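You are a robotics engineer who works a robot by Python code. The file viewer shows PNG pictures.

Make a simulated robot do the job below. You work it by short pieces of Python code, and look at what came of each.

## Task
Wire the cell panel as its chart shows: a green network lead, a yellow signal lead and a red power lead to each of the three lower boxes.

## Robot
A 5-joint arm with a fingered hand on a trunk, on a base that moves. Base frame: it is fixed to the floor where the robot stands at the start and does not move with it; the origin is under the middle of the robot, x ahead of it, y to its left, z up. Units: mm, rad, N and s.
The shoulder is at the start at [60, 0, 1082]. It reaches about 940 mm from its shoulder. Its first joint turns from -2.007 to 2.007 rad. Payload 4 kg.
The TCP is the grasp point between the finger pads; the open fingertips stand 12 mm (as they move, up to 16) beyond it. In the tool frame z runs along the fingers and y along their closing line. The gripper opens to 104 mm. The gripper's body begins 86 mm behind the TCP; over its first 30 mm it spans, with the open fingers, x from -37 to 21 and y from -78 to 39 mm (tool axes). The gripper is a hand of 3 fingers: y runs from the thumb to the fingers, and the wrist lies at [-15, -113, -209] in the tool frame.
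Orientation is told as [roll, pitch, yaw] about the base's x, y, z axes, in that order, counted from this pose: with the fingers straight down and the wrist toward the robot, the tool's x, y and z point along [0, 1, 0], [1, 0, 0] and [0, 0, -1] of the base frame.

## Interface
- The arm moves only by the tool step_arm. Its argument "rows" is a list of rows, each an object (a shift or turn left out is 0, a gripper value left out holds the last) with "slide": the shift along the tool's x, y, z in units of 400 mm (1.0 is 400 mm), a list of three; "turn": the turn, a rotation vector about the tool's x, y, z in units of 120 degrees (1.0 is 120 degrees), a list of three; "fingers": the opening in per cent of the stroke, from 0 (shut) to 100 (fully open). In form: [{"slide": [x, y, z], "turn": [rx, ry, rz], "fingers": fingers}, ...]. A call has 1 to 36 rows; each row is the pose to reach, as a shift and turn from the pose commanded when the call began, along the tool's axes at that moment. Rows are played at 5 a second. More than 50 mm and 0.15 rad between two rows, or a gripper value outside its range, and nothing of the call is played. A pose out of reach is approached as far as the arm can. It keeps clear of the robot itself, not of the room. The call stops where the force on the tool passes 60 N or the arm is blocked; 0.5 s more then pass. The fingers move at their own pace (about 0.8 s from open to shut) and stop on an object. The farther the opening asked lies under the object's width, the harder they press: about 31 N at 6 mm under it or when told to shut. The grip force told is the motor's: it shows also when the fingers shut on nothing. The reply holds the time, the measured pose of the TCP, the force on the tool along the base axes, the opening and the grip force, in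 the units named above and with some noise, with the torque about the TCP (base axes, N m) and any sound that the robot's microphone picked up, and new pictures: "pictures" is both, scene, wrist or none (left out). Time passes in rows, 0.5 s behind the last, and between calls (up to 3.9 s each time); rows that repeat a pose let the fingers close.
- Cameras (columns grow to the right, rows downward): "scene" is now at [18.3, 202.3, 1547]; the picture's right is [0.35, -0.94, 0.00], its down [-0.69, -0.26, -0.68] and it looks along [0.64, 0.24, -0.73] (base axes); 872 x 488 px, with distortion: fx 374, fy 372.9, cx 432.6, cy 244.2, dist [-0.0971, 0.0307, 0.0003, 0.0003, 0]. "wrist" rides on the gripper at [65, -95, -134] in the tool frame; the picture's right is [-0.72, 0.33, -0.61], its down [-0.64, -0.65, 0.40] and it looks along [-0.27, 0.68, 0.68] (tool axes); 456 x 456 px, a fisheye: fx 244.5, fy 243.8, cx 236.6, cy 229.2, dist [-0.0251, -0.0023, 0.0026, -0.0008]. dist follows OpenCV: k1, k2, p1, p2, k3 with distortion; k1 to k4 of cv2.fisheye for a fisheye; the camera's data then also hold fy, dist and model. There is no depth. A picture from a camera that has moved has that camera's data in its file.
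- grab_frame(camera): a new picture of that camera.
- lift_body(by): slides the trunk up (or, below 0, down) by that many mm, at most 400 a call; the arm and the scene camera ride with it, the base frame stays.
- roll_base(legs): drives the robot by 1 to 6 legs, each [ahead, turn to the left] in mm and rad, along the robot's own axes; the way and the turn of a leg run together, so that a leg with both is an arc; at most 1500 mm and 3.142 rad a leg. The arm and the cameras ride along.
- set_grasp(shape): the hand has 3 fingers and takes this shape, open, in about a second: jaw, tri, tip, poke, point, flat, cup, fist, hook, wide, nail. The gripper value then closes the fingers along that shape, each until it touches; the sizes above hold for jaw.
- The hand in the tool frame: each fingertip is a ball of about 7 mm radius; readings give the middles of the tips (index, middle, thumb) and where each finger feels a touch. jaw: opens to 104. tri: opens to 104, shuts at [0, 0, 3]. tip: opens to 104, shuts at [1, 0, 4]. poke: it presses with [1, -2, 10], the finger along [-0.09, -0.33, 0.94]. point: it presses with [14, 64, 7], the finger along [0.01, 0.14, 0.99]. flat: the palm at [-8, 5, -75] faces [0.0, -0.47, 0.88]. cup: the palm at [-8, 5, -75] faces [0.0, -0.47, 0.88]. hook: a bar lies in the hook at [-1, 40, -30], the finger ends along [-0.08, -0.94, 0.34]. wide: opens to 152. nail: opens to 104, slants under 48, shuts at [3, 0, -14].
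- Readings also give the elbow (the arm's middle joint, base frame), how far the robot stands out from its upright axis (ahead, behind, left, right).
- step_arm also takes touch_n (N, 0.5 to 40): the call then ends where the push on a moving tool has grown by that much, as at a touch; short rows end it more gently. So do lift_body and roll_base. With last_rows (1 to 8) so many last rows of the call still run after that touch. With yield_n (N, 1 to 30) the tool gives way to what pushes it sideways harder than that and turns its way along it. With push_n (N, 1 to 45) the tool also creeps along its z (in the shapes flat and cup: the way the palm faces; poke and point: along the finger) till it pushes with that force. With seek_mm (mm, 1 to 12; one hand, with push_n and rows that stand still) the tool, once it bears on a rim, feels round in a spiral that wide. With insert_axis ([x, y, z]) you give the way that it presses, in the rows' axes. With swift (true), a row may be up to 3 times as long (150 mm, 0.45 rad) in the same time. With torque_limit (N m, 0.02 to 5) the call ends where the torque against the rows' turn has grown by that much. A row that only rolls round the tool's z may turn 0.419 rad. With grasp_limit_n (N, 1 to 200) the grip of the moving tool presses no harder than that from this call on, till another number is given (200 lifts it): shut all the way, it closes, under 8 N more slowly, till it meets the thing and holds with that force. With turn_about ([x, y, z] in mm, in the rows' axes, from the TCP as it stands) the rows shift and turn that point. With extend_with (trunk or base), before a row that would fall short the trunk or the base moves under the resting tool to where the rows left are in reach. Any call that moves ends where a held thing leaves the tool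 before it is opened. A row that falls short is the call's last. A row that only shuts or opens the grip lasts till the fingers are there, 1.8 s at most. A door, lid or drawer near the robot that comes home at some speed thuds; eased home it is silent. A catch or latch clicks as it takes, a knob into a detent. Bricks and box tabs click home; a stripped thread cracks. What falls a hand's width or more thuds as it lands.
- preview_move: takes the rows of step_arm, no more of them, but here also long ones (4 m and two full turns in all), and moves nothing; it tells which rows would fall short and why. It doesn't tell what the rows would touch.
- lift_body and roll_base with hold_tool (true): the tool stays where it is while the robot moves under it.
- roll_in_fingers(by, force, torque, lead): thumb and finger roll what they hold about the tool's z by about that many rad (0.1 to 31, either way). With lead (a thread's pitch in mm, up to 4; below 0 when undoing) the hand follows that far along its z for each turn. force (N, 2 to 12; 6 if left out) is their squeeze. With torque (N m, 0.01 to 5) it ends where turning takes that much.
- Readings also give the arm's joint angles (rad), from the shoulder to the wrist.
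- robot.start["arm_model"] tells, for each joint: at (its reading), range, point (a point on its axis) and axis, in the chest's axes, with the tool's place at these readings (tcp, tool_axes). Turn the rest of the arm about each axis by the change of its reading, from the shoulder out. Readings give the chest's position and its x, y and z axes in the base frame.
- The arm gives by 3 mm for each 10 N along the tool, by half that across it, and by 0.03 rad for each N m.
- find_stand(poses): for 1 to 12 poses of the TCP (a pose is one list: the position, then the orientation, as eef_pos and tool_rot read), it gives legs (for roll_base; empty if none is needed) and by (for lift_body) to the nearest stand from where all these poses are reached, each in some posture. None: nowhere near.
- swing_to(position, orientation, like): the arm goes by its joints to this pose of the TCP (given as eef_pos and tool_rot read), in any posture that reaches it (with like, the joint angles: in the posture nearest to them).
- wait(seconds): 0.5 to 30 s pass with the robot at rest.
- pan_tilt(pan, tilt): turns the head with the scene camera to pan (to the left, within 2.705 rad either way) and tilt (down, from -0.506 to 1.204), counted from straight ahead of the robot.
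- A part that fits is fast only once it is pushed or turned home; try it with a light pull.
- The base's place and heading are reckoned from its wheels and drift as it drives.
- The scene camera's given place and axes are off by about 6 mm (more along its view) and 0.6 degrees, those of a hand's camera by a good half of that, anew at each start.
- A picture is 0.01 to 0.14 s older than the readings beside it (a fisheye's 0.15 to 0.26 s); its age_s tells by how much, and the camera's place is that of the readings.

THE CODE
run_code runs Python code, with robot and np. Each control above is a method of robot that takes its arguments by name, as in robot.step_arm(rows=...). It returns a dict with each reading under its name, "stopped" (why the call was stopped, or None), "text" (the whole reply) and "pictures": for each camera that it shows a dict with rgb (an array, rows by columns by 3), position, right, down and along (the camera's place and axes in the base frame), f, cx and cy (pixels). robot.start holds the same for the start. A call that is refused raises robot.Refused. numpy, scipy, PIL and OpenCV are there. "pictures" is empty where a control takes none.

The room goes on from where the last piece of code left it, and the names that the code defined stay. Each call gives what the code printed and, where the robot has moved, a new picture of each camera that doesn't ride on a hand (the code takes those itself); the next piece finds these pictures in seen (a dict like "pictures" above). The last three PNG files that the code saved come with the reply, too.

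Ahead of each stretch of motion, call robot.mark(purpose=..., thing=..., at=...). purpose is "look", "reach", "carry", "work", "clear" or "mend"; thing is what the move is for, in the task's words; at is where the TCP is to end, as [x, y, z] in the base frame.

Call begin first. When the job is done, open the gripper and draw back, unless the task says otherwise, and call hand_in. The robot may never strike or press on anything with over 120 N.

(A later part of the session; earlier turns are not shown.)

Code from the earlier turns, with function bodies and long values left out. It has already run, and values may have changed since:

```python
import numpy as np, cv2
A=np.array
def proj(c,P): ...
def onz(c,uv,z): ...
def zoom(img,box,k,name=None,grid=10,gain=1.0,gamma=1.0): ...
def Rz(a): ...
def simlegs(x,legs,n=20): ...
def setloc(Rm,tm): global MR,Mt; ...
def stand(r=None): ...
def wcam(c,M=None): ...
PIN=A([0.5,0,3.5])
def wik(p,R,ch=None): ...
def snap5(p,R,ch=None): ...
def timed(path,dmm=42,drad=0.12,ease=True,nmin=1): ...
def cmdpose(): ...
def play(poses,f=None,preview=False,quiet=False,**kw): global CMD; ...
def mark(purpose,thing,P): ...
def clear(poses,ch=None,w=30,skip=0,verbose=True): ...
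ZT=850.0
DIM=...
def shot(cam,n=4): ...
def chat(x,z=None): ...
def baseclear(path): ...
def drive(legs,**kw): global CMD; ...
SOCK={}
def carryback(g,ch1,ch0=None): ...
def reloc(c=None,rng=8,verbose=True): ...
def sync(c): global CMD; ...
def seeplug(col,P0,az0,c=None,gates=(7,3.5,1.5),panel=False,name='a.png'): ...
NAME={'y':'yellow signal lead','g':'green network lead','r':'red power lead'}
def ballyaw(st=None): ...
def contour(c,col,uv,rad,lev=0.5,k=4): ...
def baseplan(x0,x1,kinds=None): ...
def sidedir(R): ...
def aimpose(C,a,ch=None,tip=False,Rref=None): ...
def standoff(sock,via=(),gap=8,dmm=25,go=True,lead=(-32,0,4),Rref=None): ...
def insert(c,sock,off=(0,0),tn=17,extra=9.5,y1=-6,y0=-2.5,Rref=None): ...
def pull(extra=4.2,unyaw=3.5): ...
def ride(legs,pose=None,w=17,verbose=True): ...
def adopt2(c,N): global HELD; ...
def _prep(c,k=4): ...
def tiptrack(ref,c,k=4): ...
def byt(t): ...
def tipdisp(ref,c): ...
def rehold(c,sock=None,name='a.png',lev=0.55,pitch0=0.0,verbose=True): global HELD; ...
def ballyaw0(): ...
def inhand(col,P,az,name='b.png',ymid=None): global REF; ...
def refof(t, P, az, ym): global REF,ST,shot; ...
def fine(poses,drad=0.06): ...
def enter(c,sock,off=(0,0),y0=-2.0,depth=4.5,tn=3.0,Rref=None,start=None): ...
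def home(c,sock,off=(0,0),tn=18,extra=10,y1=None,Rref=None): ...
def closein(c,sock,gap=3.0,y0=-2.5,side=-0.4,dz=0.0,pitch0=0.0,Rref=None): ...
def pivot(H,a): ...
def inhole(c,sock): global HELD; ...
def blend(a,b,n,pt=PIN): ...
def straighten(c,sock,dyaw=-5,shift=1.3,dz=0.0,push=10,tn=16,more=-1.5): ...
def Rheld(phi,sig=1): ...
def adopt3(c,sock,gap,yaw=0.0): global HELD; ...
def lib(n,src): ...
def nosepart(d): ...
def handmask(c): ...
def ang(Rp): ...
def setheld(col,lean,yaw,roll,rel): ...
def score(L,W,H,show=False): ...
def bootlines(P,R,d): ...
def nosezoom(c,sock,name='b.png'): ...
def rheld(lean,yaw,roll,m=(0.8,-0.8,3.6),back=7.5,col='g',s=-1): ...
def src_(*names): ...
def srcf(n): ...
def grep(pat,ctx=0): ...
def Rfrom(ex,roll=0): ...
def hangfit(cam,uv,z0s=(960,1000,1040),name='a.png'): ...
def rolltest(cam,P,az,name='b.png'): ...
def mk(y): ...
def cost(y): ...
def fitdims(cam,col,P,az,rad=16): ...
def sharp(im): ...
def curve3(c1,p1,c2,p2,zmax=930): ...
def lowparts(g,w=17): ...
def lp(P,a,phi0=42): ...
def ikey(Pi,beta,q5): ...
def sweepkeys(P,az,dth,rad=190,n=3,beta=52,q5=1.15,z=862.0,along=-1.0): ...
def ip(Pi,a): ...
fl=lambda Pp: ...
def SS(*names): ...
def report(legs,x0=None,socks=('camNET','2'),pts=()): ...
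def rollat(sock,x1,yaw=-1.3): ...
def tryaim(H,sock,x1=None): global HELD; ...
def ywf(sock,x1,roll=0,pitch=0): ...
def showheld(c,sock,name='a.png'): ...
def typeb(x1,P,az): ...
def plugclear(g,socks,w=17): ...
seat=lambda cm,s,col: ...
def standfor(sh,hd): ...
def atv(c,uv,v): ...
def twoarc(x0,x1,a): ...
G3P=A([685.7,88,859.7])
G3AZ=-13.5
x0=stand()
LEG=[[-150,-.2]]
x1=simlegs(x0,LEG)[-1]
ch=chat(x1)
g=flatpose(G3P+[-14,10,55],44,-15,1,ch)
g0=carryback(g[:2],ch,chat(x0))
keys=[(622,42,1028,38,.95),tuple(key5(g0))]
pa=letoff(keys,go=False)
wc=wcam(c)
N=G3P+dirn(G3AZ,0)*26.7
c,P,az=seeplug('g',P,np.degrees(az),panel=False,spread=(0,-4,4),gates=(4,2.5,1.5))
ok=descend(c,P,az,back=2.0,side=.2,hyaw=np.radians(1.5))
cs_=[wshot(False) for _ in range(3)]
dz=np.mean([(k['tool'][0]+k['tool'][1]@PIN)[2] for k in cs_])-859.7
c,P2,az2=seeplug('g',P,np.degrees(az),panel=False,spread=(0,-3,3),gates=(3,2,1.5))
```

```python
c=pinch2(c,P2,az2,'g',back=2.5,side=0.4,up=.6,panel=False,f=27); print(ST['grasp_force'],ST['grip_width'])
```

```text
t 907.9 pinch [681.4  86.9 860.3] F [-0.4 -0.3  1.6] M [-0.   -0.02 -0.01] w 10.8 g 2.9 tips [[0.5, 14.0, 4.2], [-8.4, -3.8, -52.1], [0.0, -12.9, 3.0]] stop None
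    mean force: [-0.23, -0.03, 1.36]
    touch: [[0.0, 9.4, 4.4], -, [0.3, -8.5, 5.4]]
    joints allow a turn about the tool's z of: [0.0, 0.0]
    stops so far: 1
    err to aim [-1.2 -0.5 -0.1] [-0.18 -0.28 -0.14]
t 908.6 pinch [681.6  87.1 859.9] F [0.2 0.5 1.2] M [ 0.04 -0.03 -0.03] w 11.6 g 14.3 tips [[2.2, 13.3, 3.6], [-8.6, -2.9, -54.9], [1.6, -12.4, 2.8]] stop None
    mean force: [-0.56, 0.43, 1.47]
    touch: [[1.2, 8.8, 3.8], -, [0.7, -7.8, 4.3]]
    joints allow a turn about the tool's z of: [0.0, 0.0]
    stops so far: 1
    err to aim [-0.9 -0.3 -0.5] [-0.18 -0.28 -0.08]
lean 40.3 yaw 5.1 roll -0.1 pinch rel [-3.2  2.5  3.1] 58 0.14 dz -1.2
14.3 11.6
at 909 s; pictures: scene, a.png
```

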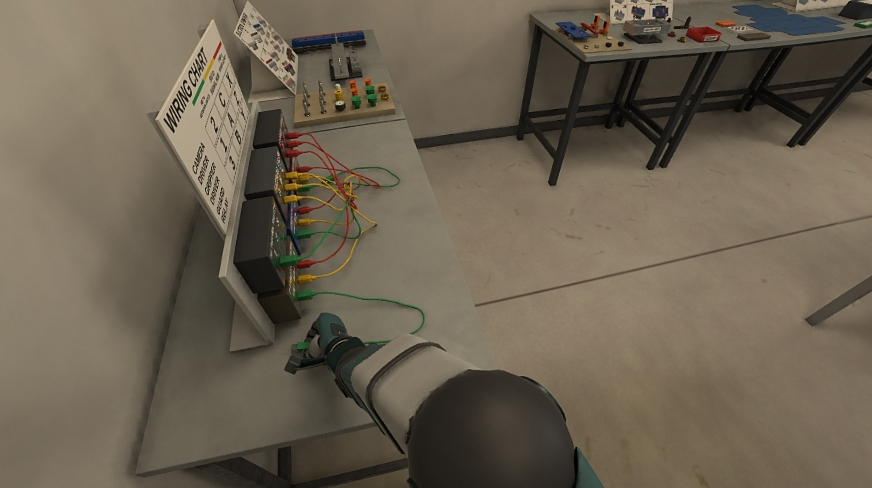

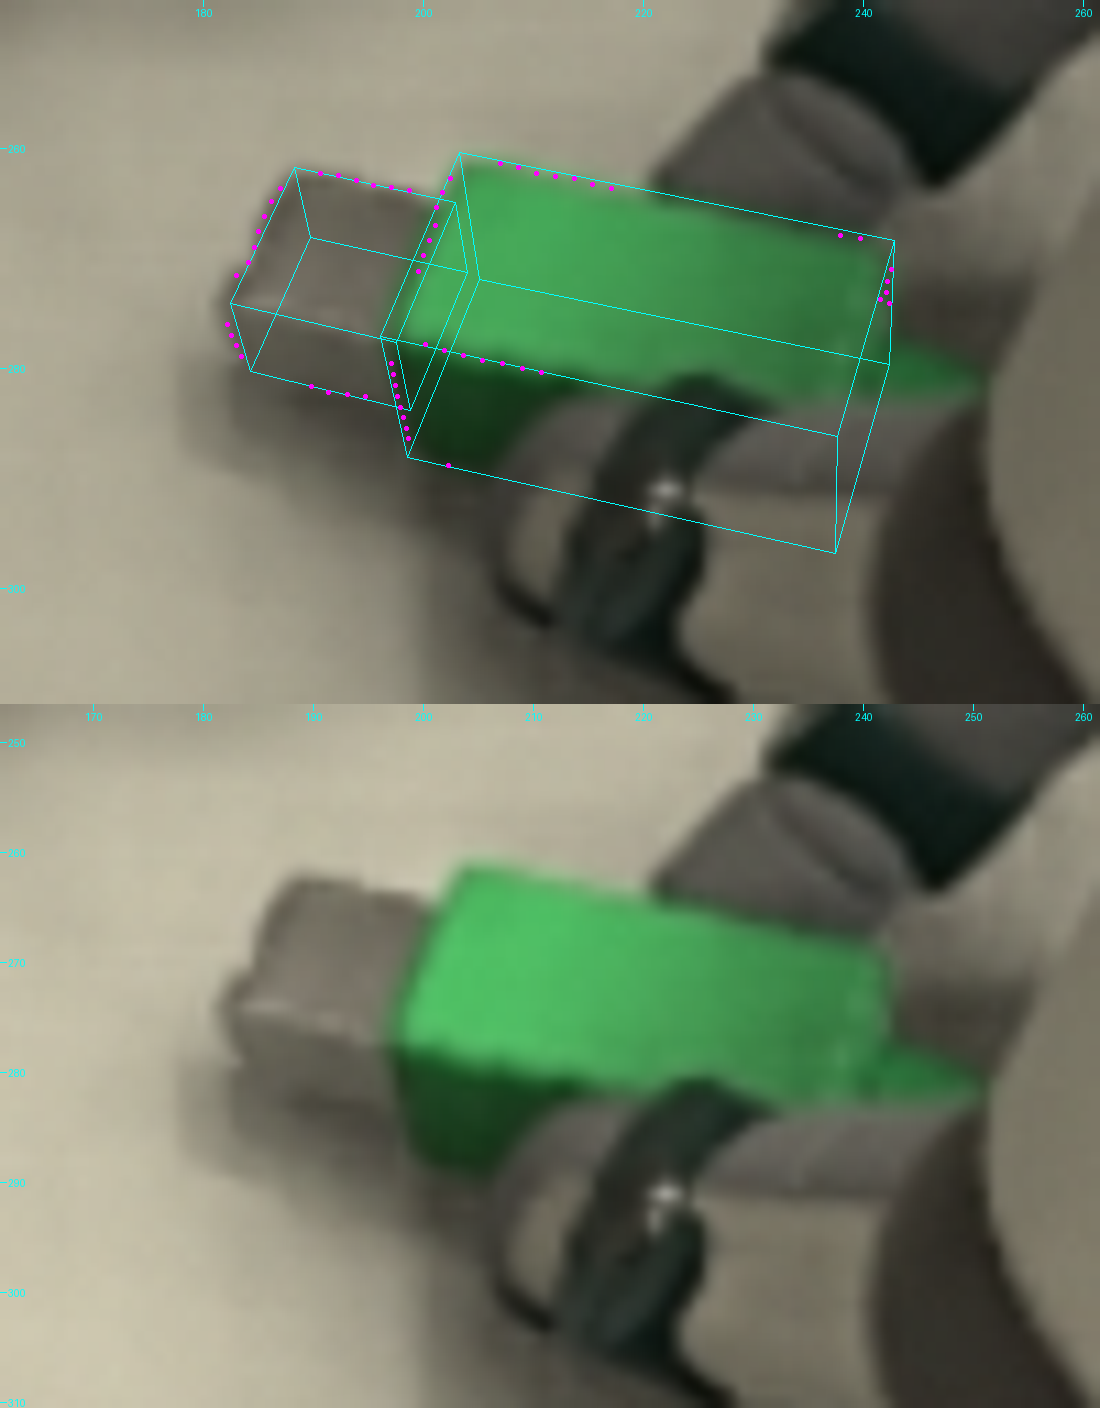

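```python
sync(c); p,R=cmdpose(); g=snap5(p+[0,0,1.8]+dirn(-9,0)*.5,R); mark('mend',NAME['g'],g[0])
play([g],f=19); play([g,g],f=[0,0],grasp_limit_n=3.5); play([g],f=0,grasp_limit_n=200)
c=wshot(False); p,R=c['tool']; print((p+R@PIN).round(1),ST['grasp_force'])
for zrel in (2.0,3.0,4.0):
    Pw=p+R@PIN+Rz(az2)@A([2.6,-1,-zrel]); (Pw,Rp),x,K,e,sd=edgefit(c['fix'],Pw,Rz(az2),DIM['g'],E6[[0,1,5]],iters=(3,2,1.2,1),mask=handmask(c))
    HELD=dict(col='g',P=R.T@(Pw-p),R=R.T@Rp,by=0); print(heldinfo(),len(K),round(e,3))
showbox(c['fix'],Pw,Rp,K)
```

```text
t 909.4 pinch [681.5  87.2 860.9] F [ 0.2 -1.   0.6] M [ 0.01  0.02 -0.01] w 15.7 g 0.1 tips [[0.2, 16.1, 4.2], [-7.9, -2.7, -57.3], [0.1, -14.9, 2.9]] stop None
    joints allow a turn about the tool's z of: [0.0, 0.0]
    stops so far: 1
    err to aim [-0.5 -0.7 -0.1] [-0.05 -0.12  0.01]
t 910.5 pinch [681.6  87.1 861.3] F [ 0.5  0.3 -1. ] M [0.03 0.   0.01] w 11.8 g 3.8 tips [[1.3, 14.3, 4.0], [-8.6, -3.8, -52.7], [-0.7, -12.9, 2.7]] stop None
    mean force: [-0.19, 0.03, 0.4]
    touch: [[-0.4, 10.2, 4.3], -, [0.0, -7.1, 2.5]]
    joints allow a turn about the tool's z of: [0.0, 0.0]
    stops so far: 1
    err to aim [-0.3 -0.9  0.3] [-0.05 -0.12  0.01]
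t 911.2 pinch [681.6  87.1 861.3] F [-0.6  0.1 -0.4] M [-0.03 -0.02  0.01] w 9.5 g 31.4 tips [[1.9, 12.9, 4.5], [-8.6, -3.5, -55.4], [-0.2, -11.3, 2.0]] stop None
    mean force: [0.09, 0.39, -0.21]
    touch: [[1.9, 9.2, 3.8], -, [1.0, -6.0, 2.9]]
    joints allow a turn about the tool's z of: [0.0, 0.0]
    stops so far: 1
    err to aim [-0.3 -0.9  0.3] [-0.05 -0.12  0.01]
[683.6  87.2 861.9] 31.4
lean 40.3 yaw 4.9 roll -0.0 pinch rel [-1.7  1.7  2. ] 60 0.167
lean 40.3 yaw 4.3 roll -0.0 pinch rel [-2.   2.1  3. ] 59 0.166
lean 40.3 yaw 4.1 roll -0.0 pinch rel [-2.4  2.8  4. ] 59 0.172
at 911 s; pictures: scene, a.png
```

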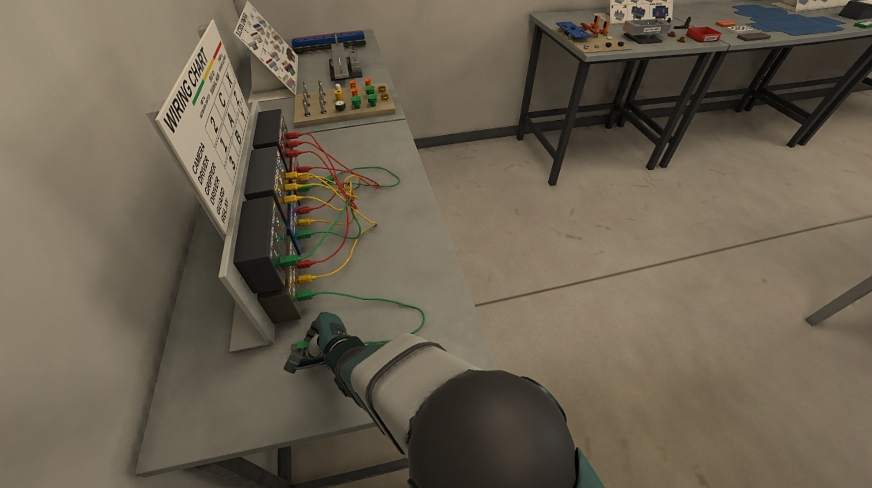

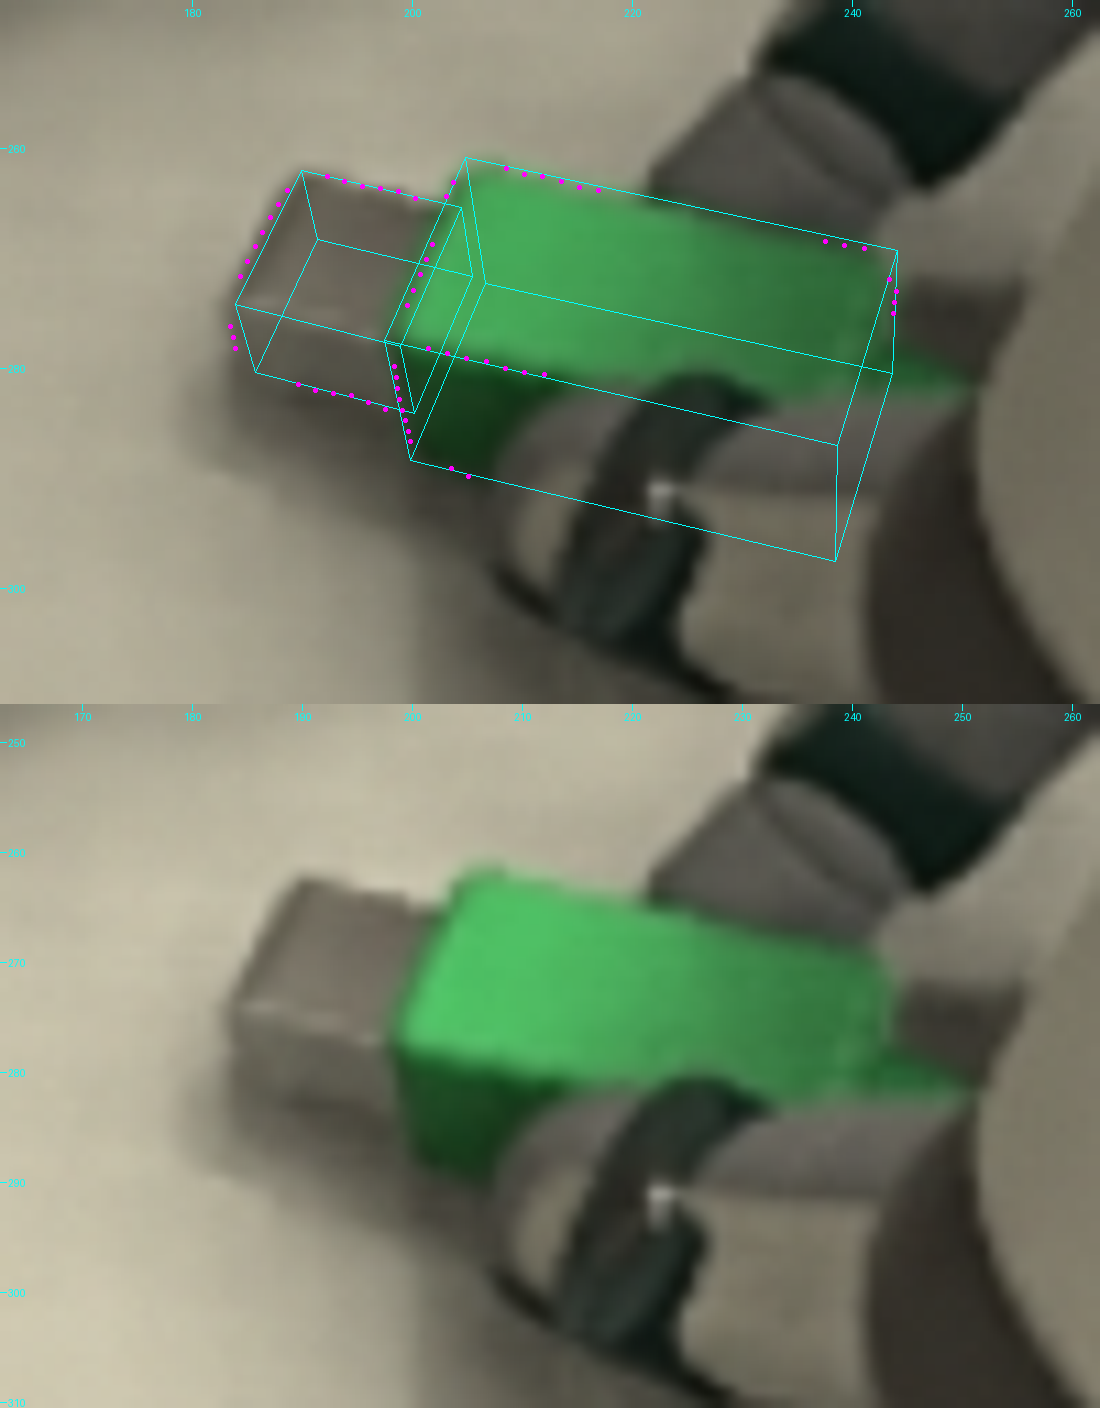

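```python
fixg(c,40.3,4.6,0); sety(1.55); print(heldinfo()); HELD_G3=dict(HELD); x0=stand(); S=SOCK['2']
sync(c); pa=timed(path5([(672,88,885,37,1.0),(640,86,945,37,1.0)]),dmm=30,drad=.13); g=pa[-1]; print(key5().round(2),len(pa))
for L,t in ((220,.3),(230,.3),(230,.34),(240,.34),(250,.36),(260,.36)):
    pth=simlegs(x0,[[L,t]]); x1=pth[-1]; ge=carryback(g,chat(x0),chat(x1)); q=aim2(S,0,0,ch=chat(x1))
    print(L,t,x1.round(2),'ywf',ywf('2',x1),'tool',ge[0].round(),baseclear(pth),'rr %.2f'%wik(q[0],q[1],chat(x1))[2],wik(q[0],q[1],chat(x1))[0].round(2))
```

```text
lean 40.3 yaw 4.6 roll 0.0 pinch rel [-1.9  1.5  1.9] n 60 e 0.172
lean 40.3 yaw 4.6 roll 0.0 pinch rel [-1.9  1.6  2. ]
[683.57  87.24 861.88  37.48   0.95] 6
220 0.3 [217.42 576.03  -2.43] ywf 0.6 tool [620.  67. 947.] {'legL': 55, 'barL': 68, 'edge': 332} rr 0.85 [-1.5   0.75  1.33  0.17  0.97]
230 0.3 [208.97 570.75  -2.43] ywf 1.4 tool [612.  62. 947.] {'legL': 53, 'barL': 67, 'edge': 330} rr 0.86 [-1.51  0.76  1.3   0.2   0.99]
230 0.34 [211.65 567.02  -2.39] ywf 1.4 tool [634.  74. 947.] {'legL': 49, 'barL': 63, 'edge': 326} rr 0.85 [-1.47  0.74  1.34  0.19  0.99]
240 0.34 [203.32 561.58  -2.39] ywf 2.1 tool [626.  69. 947.] {'legL': 48, 'barL': 62, 'edge': 324} rr 0.85 [-1.49  0.75  1.32  0.22  1.01]
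250 0.36 [196.48 554.13  -2.37] ywf 2.8 tool [629.  70. 947.] {'legL': 45, 'barL': 59, 'edge': 320} rr 0.85 [-1.48  0.74  1.31  0.25  1.03]
260 0.36 [188.21 548.61  -2.37] ywf 3.5 tool [621.  65. 947.] {'legL': 44, 'barL': 59, 'edge': 318} rr 0.86 [-1.49  0.75  1.29  0.28  1.05]
at 911 s; pictures: none, as the robot has not moved
```

```python
mark('carry',NAME['g'],S+[-25,0,0]); clear(pa,w=17); r=play(pa,f=0)
r=drive([[210,.27]]); c=reloc(rng=20); c=reloc(); 
try: c=retext(c)
except Exception as e: print(e)
print(stand(),ywf('2',stand()),key5().round(1)); showheld(c,'2'); zoom(c,(0,0,456,456),3,'b.png',50,gain=1.4); print(bodyfit(c,nose=True).round(2))
```

```text
clear {'table': (11.8, 0, 0), 'boxes': (37.1, 0, 2)} qmargin 0.33 reach 0.698
t 912.8 pinch [636.2  86.  944.2] F [-0.  -1.  -0.1] M [ 0.06  0.01 -0.02] w 9.1 g 31.5 tips [[0.2, 12.9, 4.3], [-9.7, -1.8, -57.2], [-0.2, -11.3, 2.0]] stop None
    touch: [[0.0, 10.0, 4.0], -, [-0.2, -6.0, 3.9]]
    joints allow a turn about the tool's z of: [0.0, 0.0]
    stops so far: 1
    err to aim [-3.8  0.  -0.8] [-0.18 -0.05 -0.16]
t 914.7 pinch [615.4  65.4 944.1] F [ 0.3 -0.3  0.2] M [0.01 0.   0.05] w 9.1 g 31.3 tips [[0.2, 12.9, 4.3], [-9.7, -1.8, -57.2], [-0.2, -11.3, 2.0]] stop None
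    touch: [[0.1, 9.6, 4.1], -, [0.3, -6.2, 3.1]]
    stops so far: 1
stand [225.349 587.41   -2.458] wanted [223.936 584.035  -2.463]
panel n 60 med px 0.06 shift [3.3 0.9 0.9] rot [-0.03  0.29  0.45] sd [0.94 0.72 0.61]
panel n 58 med px 0.05 shift [ 0.8 -0.   0. ] rot [-0.04  0.26 -0.01] sd [0.97 0.74 0.64]
text n 4325 rms 5.8 of 21.1 shift [ 0.44 -0.5  -0.32] rot [-0.01  0.01 -0.01] sd [0.08 0.06 0.07]
[225.334 585.051  -2.45 ] -0.2 [619.3  66.  944.5  37.    1. ]
[[42.07  3.31 -1.8  56.    0.11 -2.32  2.3   2.62]
 [41.44  3.83 -1.83 55.    0.11 -2.27  2.4   2.73]
 [42.27  3.15 -1.73 56.    0.11 -2.34  2.26  2.59]]
at 915 s; pictures: scene, a.png, b.png
```

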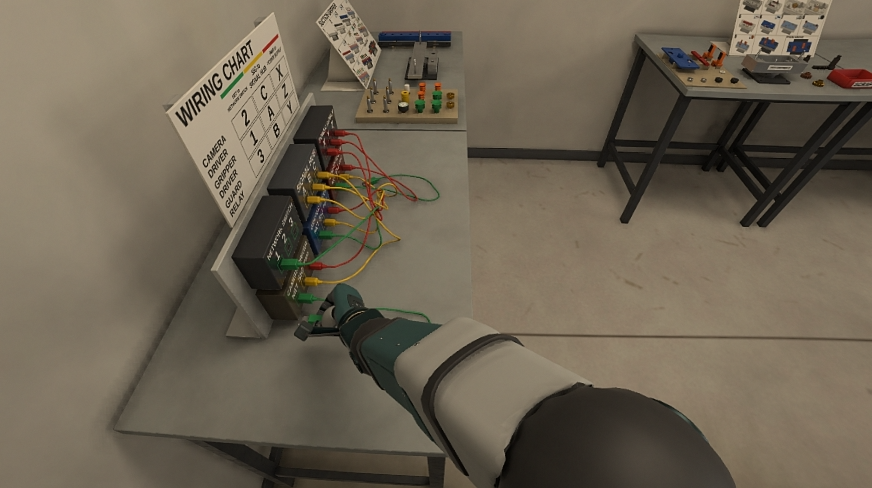

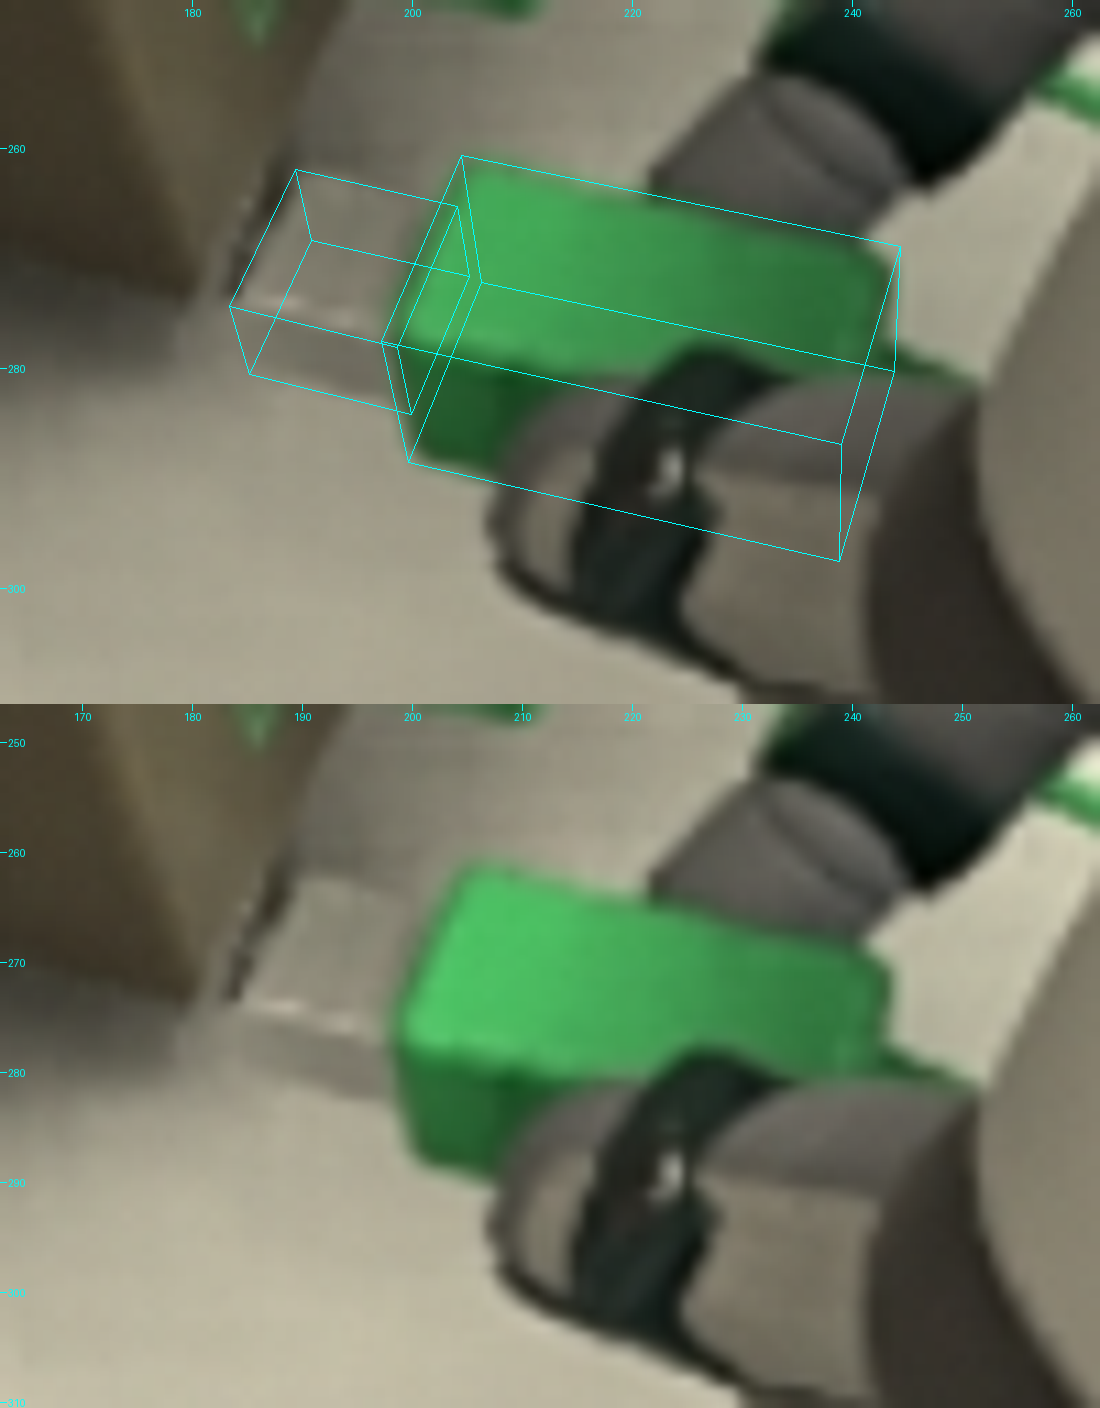

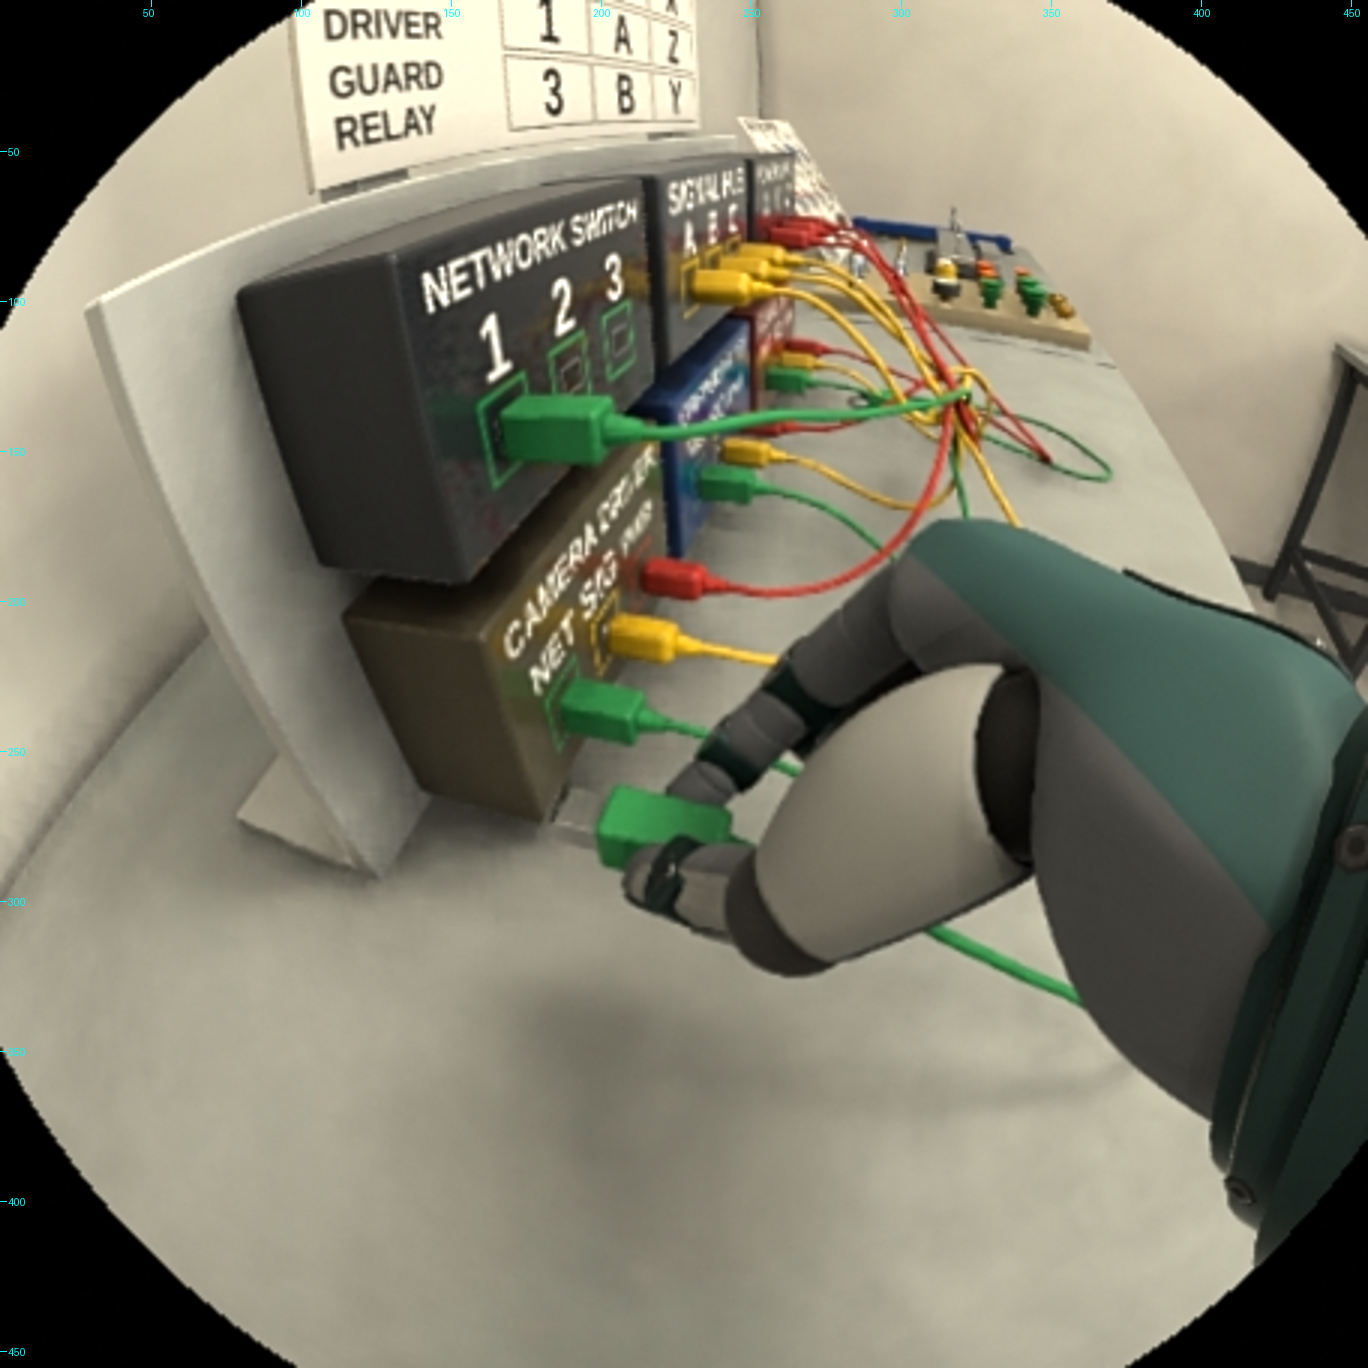

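```python
cs=shot('scene',n=12); cf=scenefix(cs); zoom(cf,(270,150,420,310),11,'a.png',10,gain=1.7); CS_2=cf; CW_2=c['fix']
lib(83,'''
def stereo(c1,pts1,c2,pts2):
    """3D points of a lead from its polylines in two pictures"""
    pts2=A(pts2,float); t=np.linspace(0,len(pts2)-1,200); Q=np.stack([np.interp(t,np.arange(len(pts2)),pts2[:,i]) for i in (0,1)],1); out=[]
    for uv in pts1:
        r=[tri([(c1,uv),(c2,q)]) for q in Q]; i=int(np.argmin([np.abs(e).sum() for _,e in r])); out.append(np.r_[r[i][0],np.abs(r[i][1]).sum()])
    return A(out)
''')
def green_col(cam,x,y0,y1):
    im=cam['rgb']; g=im[y0:y1,x,1]-(im[y0:y1,x,0]+im[y0:y1,x,2])/2; g=np.clip(g-g.max()*.5,0,None); return y0+(g*np.arange(len(g))).sum()/g.sum()
w=[(x,green_col(CW_2,x,y-5,y+6)) for x,y in ((216,144),(225,144),(235,143),(245,140),(260,138),(275,138),(290,137),(305,134),(318,132))]; print(np.round(w,1))
```

```text
[[216.  143.6]
 [225.  143.5]
 [235.  142.3]
 [245.  140.2]
 [260.  137.6]
 [275.  137.9]
 [290.  136.5]
 [305.  134.6]
 [318.  131.4]]
at 915 s; pictures: a.png
```

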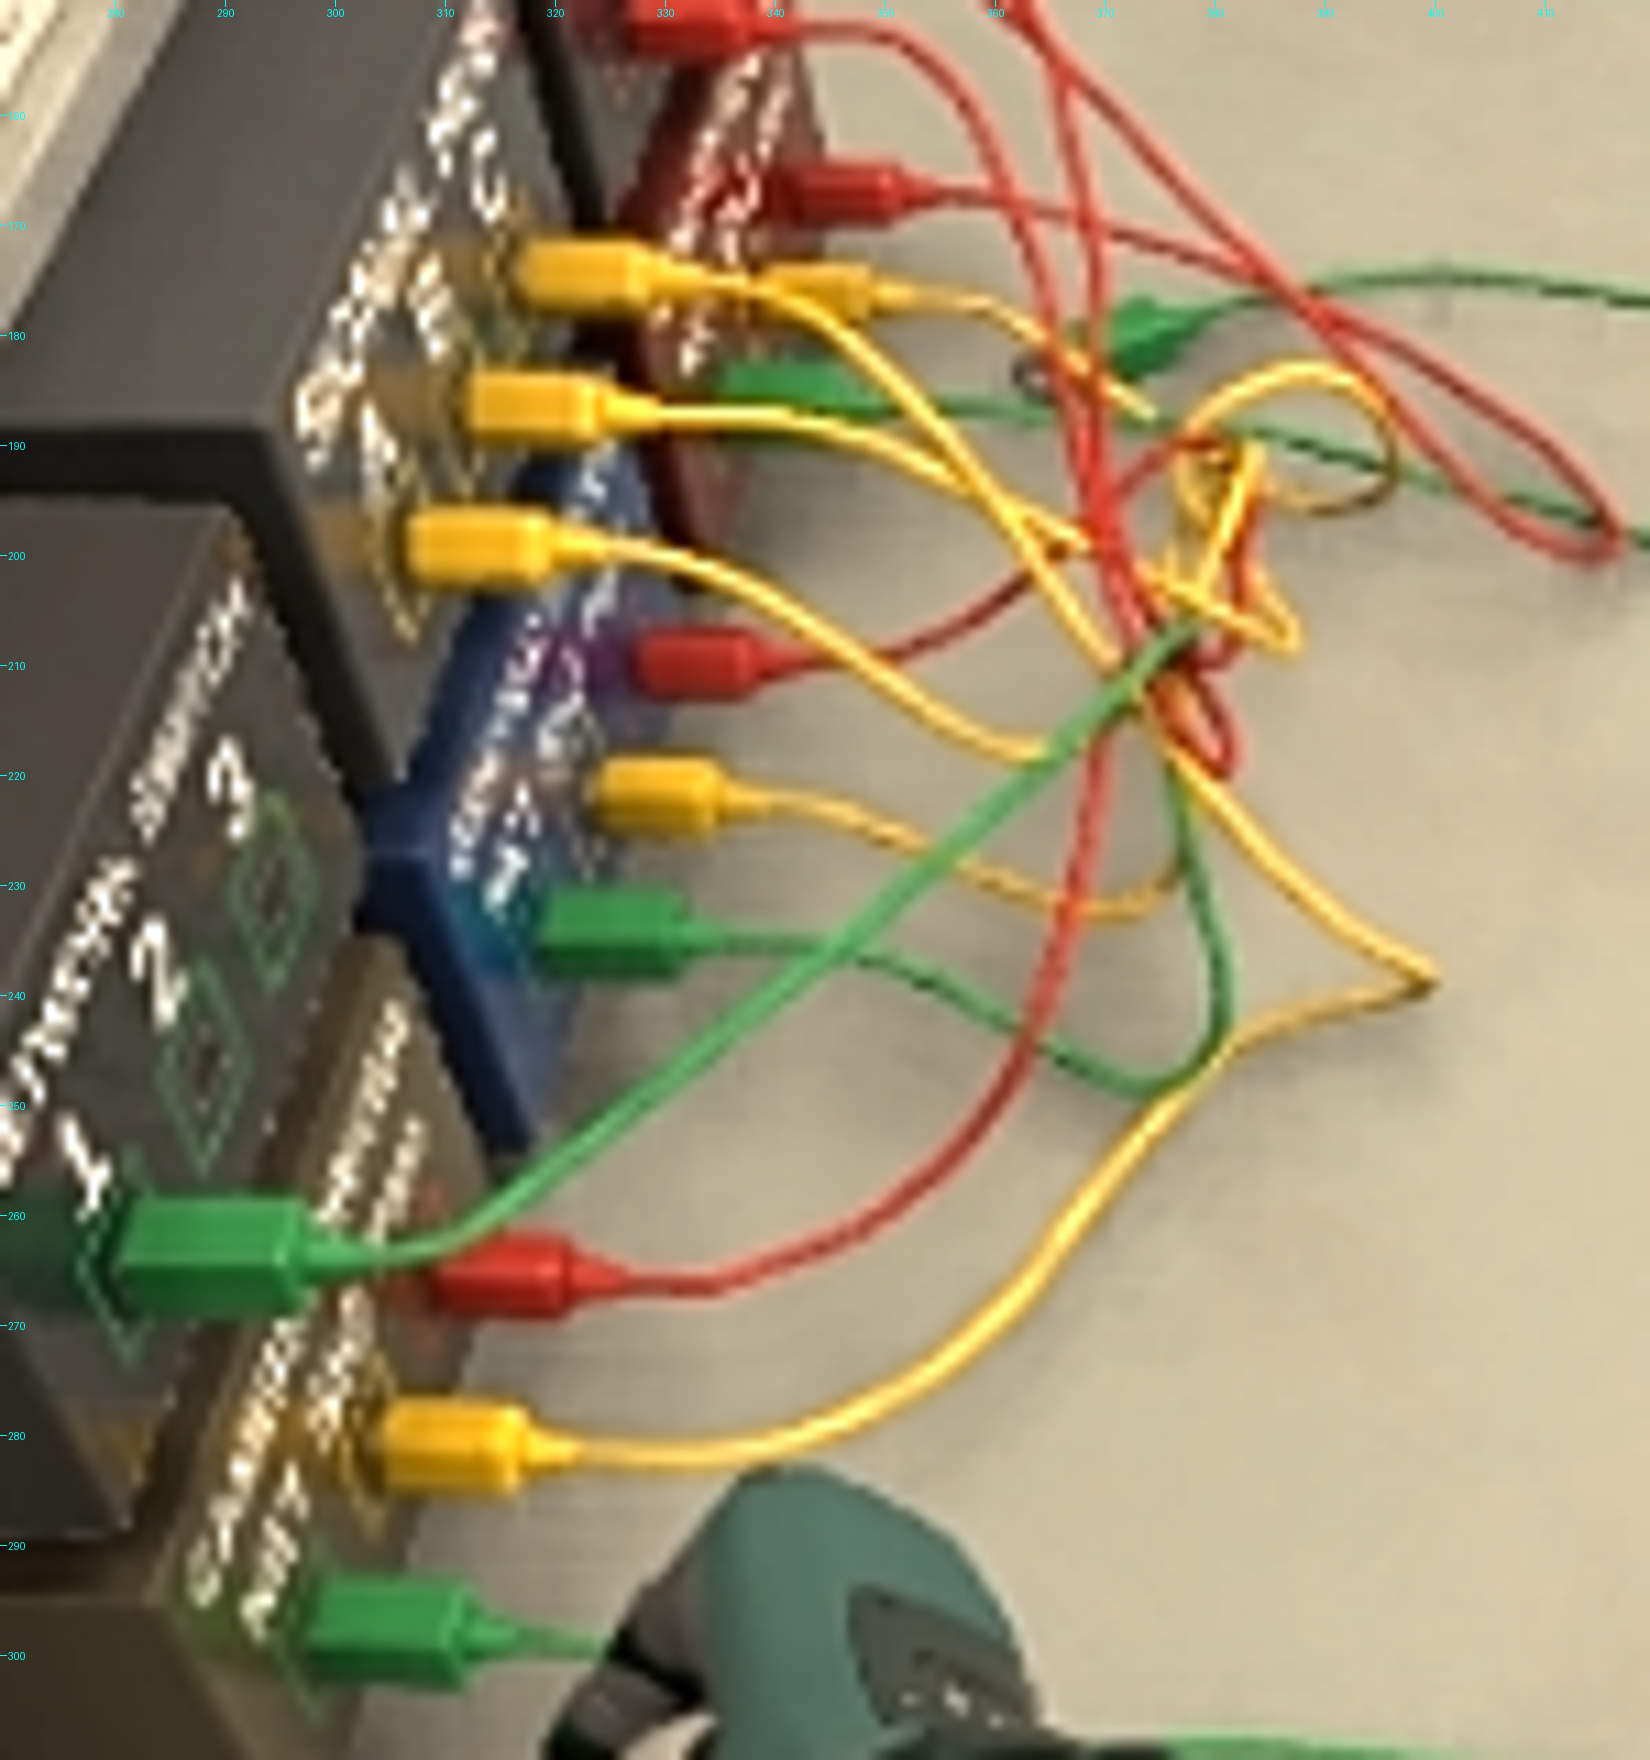

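```python
G1L=stereo(CW_2,w,CS_2,[(301,263.5),(309,263),(313,261),(322,253.5),(335,243),(345,235),(355,227),(365,218.5),(372,212),(378,206)]); print(G1L.round(1))
lib(84,'''
def leadclear(g,L,w=17,plug=True):
    C,Rr=handsph(w); Pw=g[0]+C@g[1].T; t=np.linspace(0,len(L)-1,80); Q=np.stack([np.interp(t,np.arange(len(L)),L[:,i]) for i in range(3)],1)
    if plug:
        ax=A([HELD['P']+HELD['R'][:,0]*s for s in (-24,-12,0,12,24)]); Pw=np.r_[Pw,g[0]+ax@g[1].T]; Rr=np.r_[Rr,[3,9,9,9,6]]
    d=np.linalg.norm(Pw[:,None]-Q[None],axis=2).min(1)-Rr-1.8; return round(float(d.min()),1),int(d.argmin())
''')
sync(c)
ks=[(615,48,1005,37.5,1.0),(618,0,1042,38,.97),(630,-44,1036,37.5,.96)]
g1=aim2(S+[-9,0,0],-.3,0); m=aim2(S+[-17,1,5],-.3,0)
pa=timed(path5(ks+[key5(m[:2]),key5(g1[:2])]),dmm=20,drad=.1); clear(pa,w=17)
for g in pa: print(key5(g).round(1),leadclear(g,G1L),plugclear(g,['1'],w=9))
print(plugclear(aim2(S+[11.5,0,0],0,0),['1'],w=9),leadclear(aim2(S+[11.5,0,0],0,0),G1L))
```

```text
[[ 648.8  -16.7 1006.1    0.1]
 [ 641.2  -17.3 1006.5    0. ]
 [ 633.9  -21.1 1006.6    0. ]
 [ 628.   -31.5 1004.6    0.3]
 [ 619.   -51.1 1000.     0. ]
 [ 608.9  -80.3  989.3    0.4]
 [ 595.2 -112.7  980.1    0.2]
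 [ 577.7 -153.1  969.6    0.1]
 [ 558.7 -192.6  963.     0. ]]
clear {'boxes': (25.0, 12, 1)} qmargin 0.40 reach 0.838
[619.   65.9 950.4  37.3   1. ] (63.0, 4) {'1': (66.2, 4)}
[617.5  63.8 964.3  37.3   1. ] (59.9, 2) {'1': (61.1, 2)}
[615.9  58.5 982.5  37.4   1. ] (52.0, 2) {'1': (54.1, 2)}
[615.1  50.8 999.8  37.5   1. ] (46.7, 2) {'1': (49.7, 2)}
[ 615.2   40.5 1015.7   37.6    1. ] (42.5, 0) {'1': (43.3, 0)}
[ 615.9   27.2 1029.2   37.8    1. ] (35.8, 0) {'1': (37.6, 0)}
[ 617.    11.3 1039.4   38.     1. ] (31.5, 22) {'1': (35.6, 0)}
[ 618.9   -7.2 1041.8   38.     1. ] (24.3, 22) {'1': (34.6, 0)}
[ 622.8  -25.7 1040.2   37.8    1. ] (21.6, 22) {'1': (29.4, 1)}
[ 629.4  -43.1 1036.4   37.5    1. ] (21.6, 20) {'1': (27.2, 1)}
[ 638.8  -51.3 1022.7   36.4    0.9] (11.0, 20) {'1': (20.3, 1)}
[ 647.7  -54.2 1012.1   36.     0.9] (8.1, 19) {'1': (17.1, 3)}
[ 653.4  -54.8 1008.9   36.7    0.9] (9.8, 3) {'1': (14.2, 3)}
{'1': (9.4, 3)} (15.7, 3)
at 915 s; pictures: none, as the robot has not moved
```

```python
g1=aim2(S+[-4.5,0,0],-.5,0); m=aim2(S+[-15,1,4],-.5,0)
pa=timed(path5(ks+[key5(m[:2]),key5(g1[:2])]),dmm=20,drad=.1); mark('carry',NAME['g'],pa[-1][0]); r=play(pa+pa[-1:],f=0)
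def fixnow(n=16):
    c=reloc(verbose=False); return retext(reloc(shot('wrist',n=n),verbose=False))
c=fixnow(); placeg(c,'2',(40.3,4.6,0),y=1.55); print(bodyfit(c).round(2))
a=np.round(proj(c['fix'],S)); zoom(c,(a[0]-18,a[1]-24,a[0]+30,a[1]+24),22,'b.png',5,gain=2.4)
```

```text
t 918.0 pinch [ 655.6  -55.  1010.4] F [-0.7  0.1 -0.5] M [-0.01  0.02  0.  ] w 9.1 g 30.9 tips [[0.2, 12.9, 4.3], [-9.7, -1.8, -57.2], [-0.2, -11.3, 2.0]] stop None
    touch: [[0.1, 9.8, 3.9], -, [0.5, -5.4, 2.9]]
    joints allow a turn about the tool's z of: [0.0, 0.0]
    stops so far: 1
    err to aim [-2.3 -0.3  1.5] [-0.19 -0.2  -0.19]
text n 6758 rms 5.5 of 20.1 shift [ 0.74  0.1  -0.15] rot [-0.07  0.22 -0.05] sd [0.05 0.04 0.05]
lean 40.3 yaw 4.6 roll 0.0 pinch rel [-1.7  1.4  1.3] n 44 e 0.184
NOSE [-6.52 -0.61  1.15] [-0.7 -0.1 -0.1]
[[38.69  6.91 -3.23 35.    0.18 -1.65  2.34  2.42]
 [40.25  6.05 -2.95 33.    0.17 -1.82  2.35  2.35]
 [41.09  4.97 -3.02 34.    0.18 -1.85  2.25  2.4 ]]
at 918 s; pictures: scene, a.png, b.png
```

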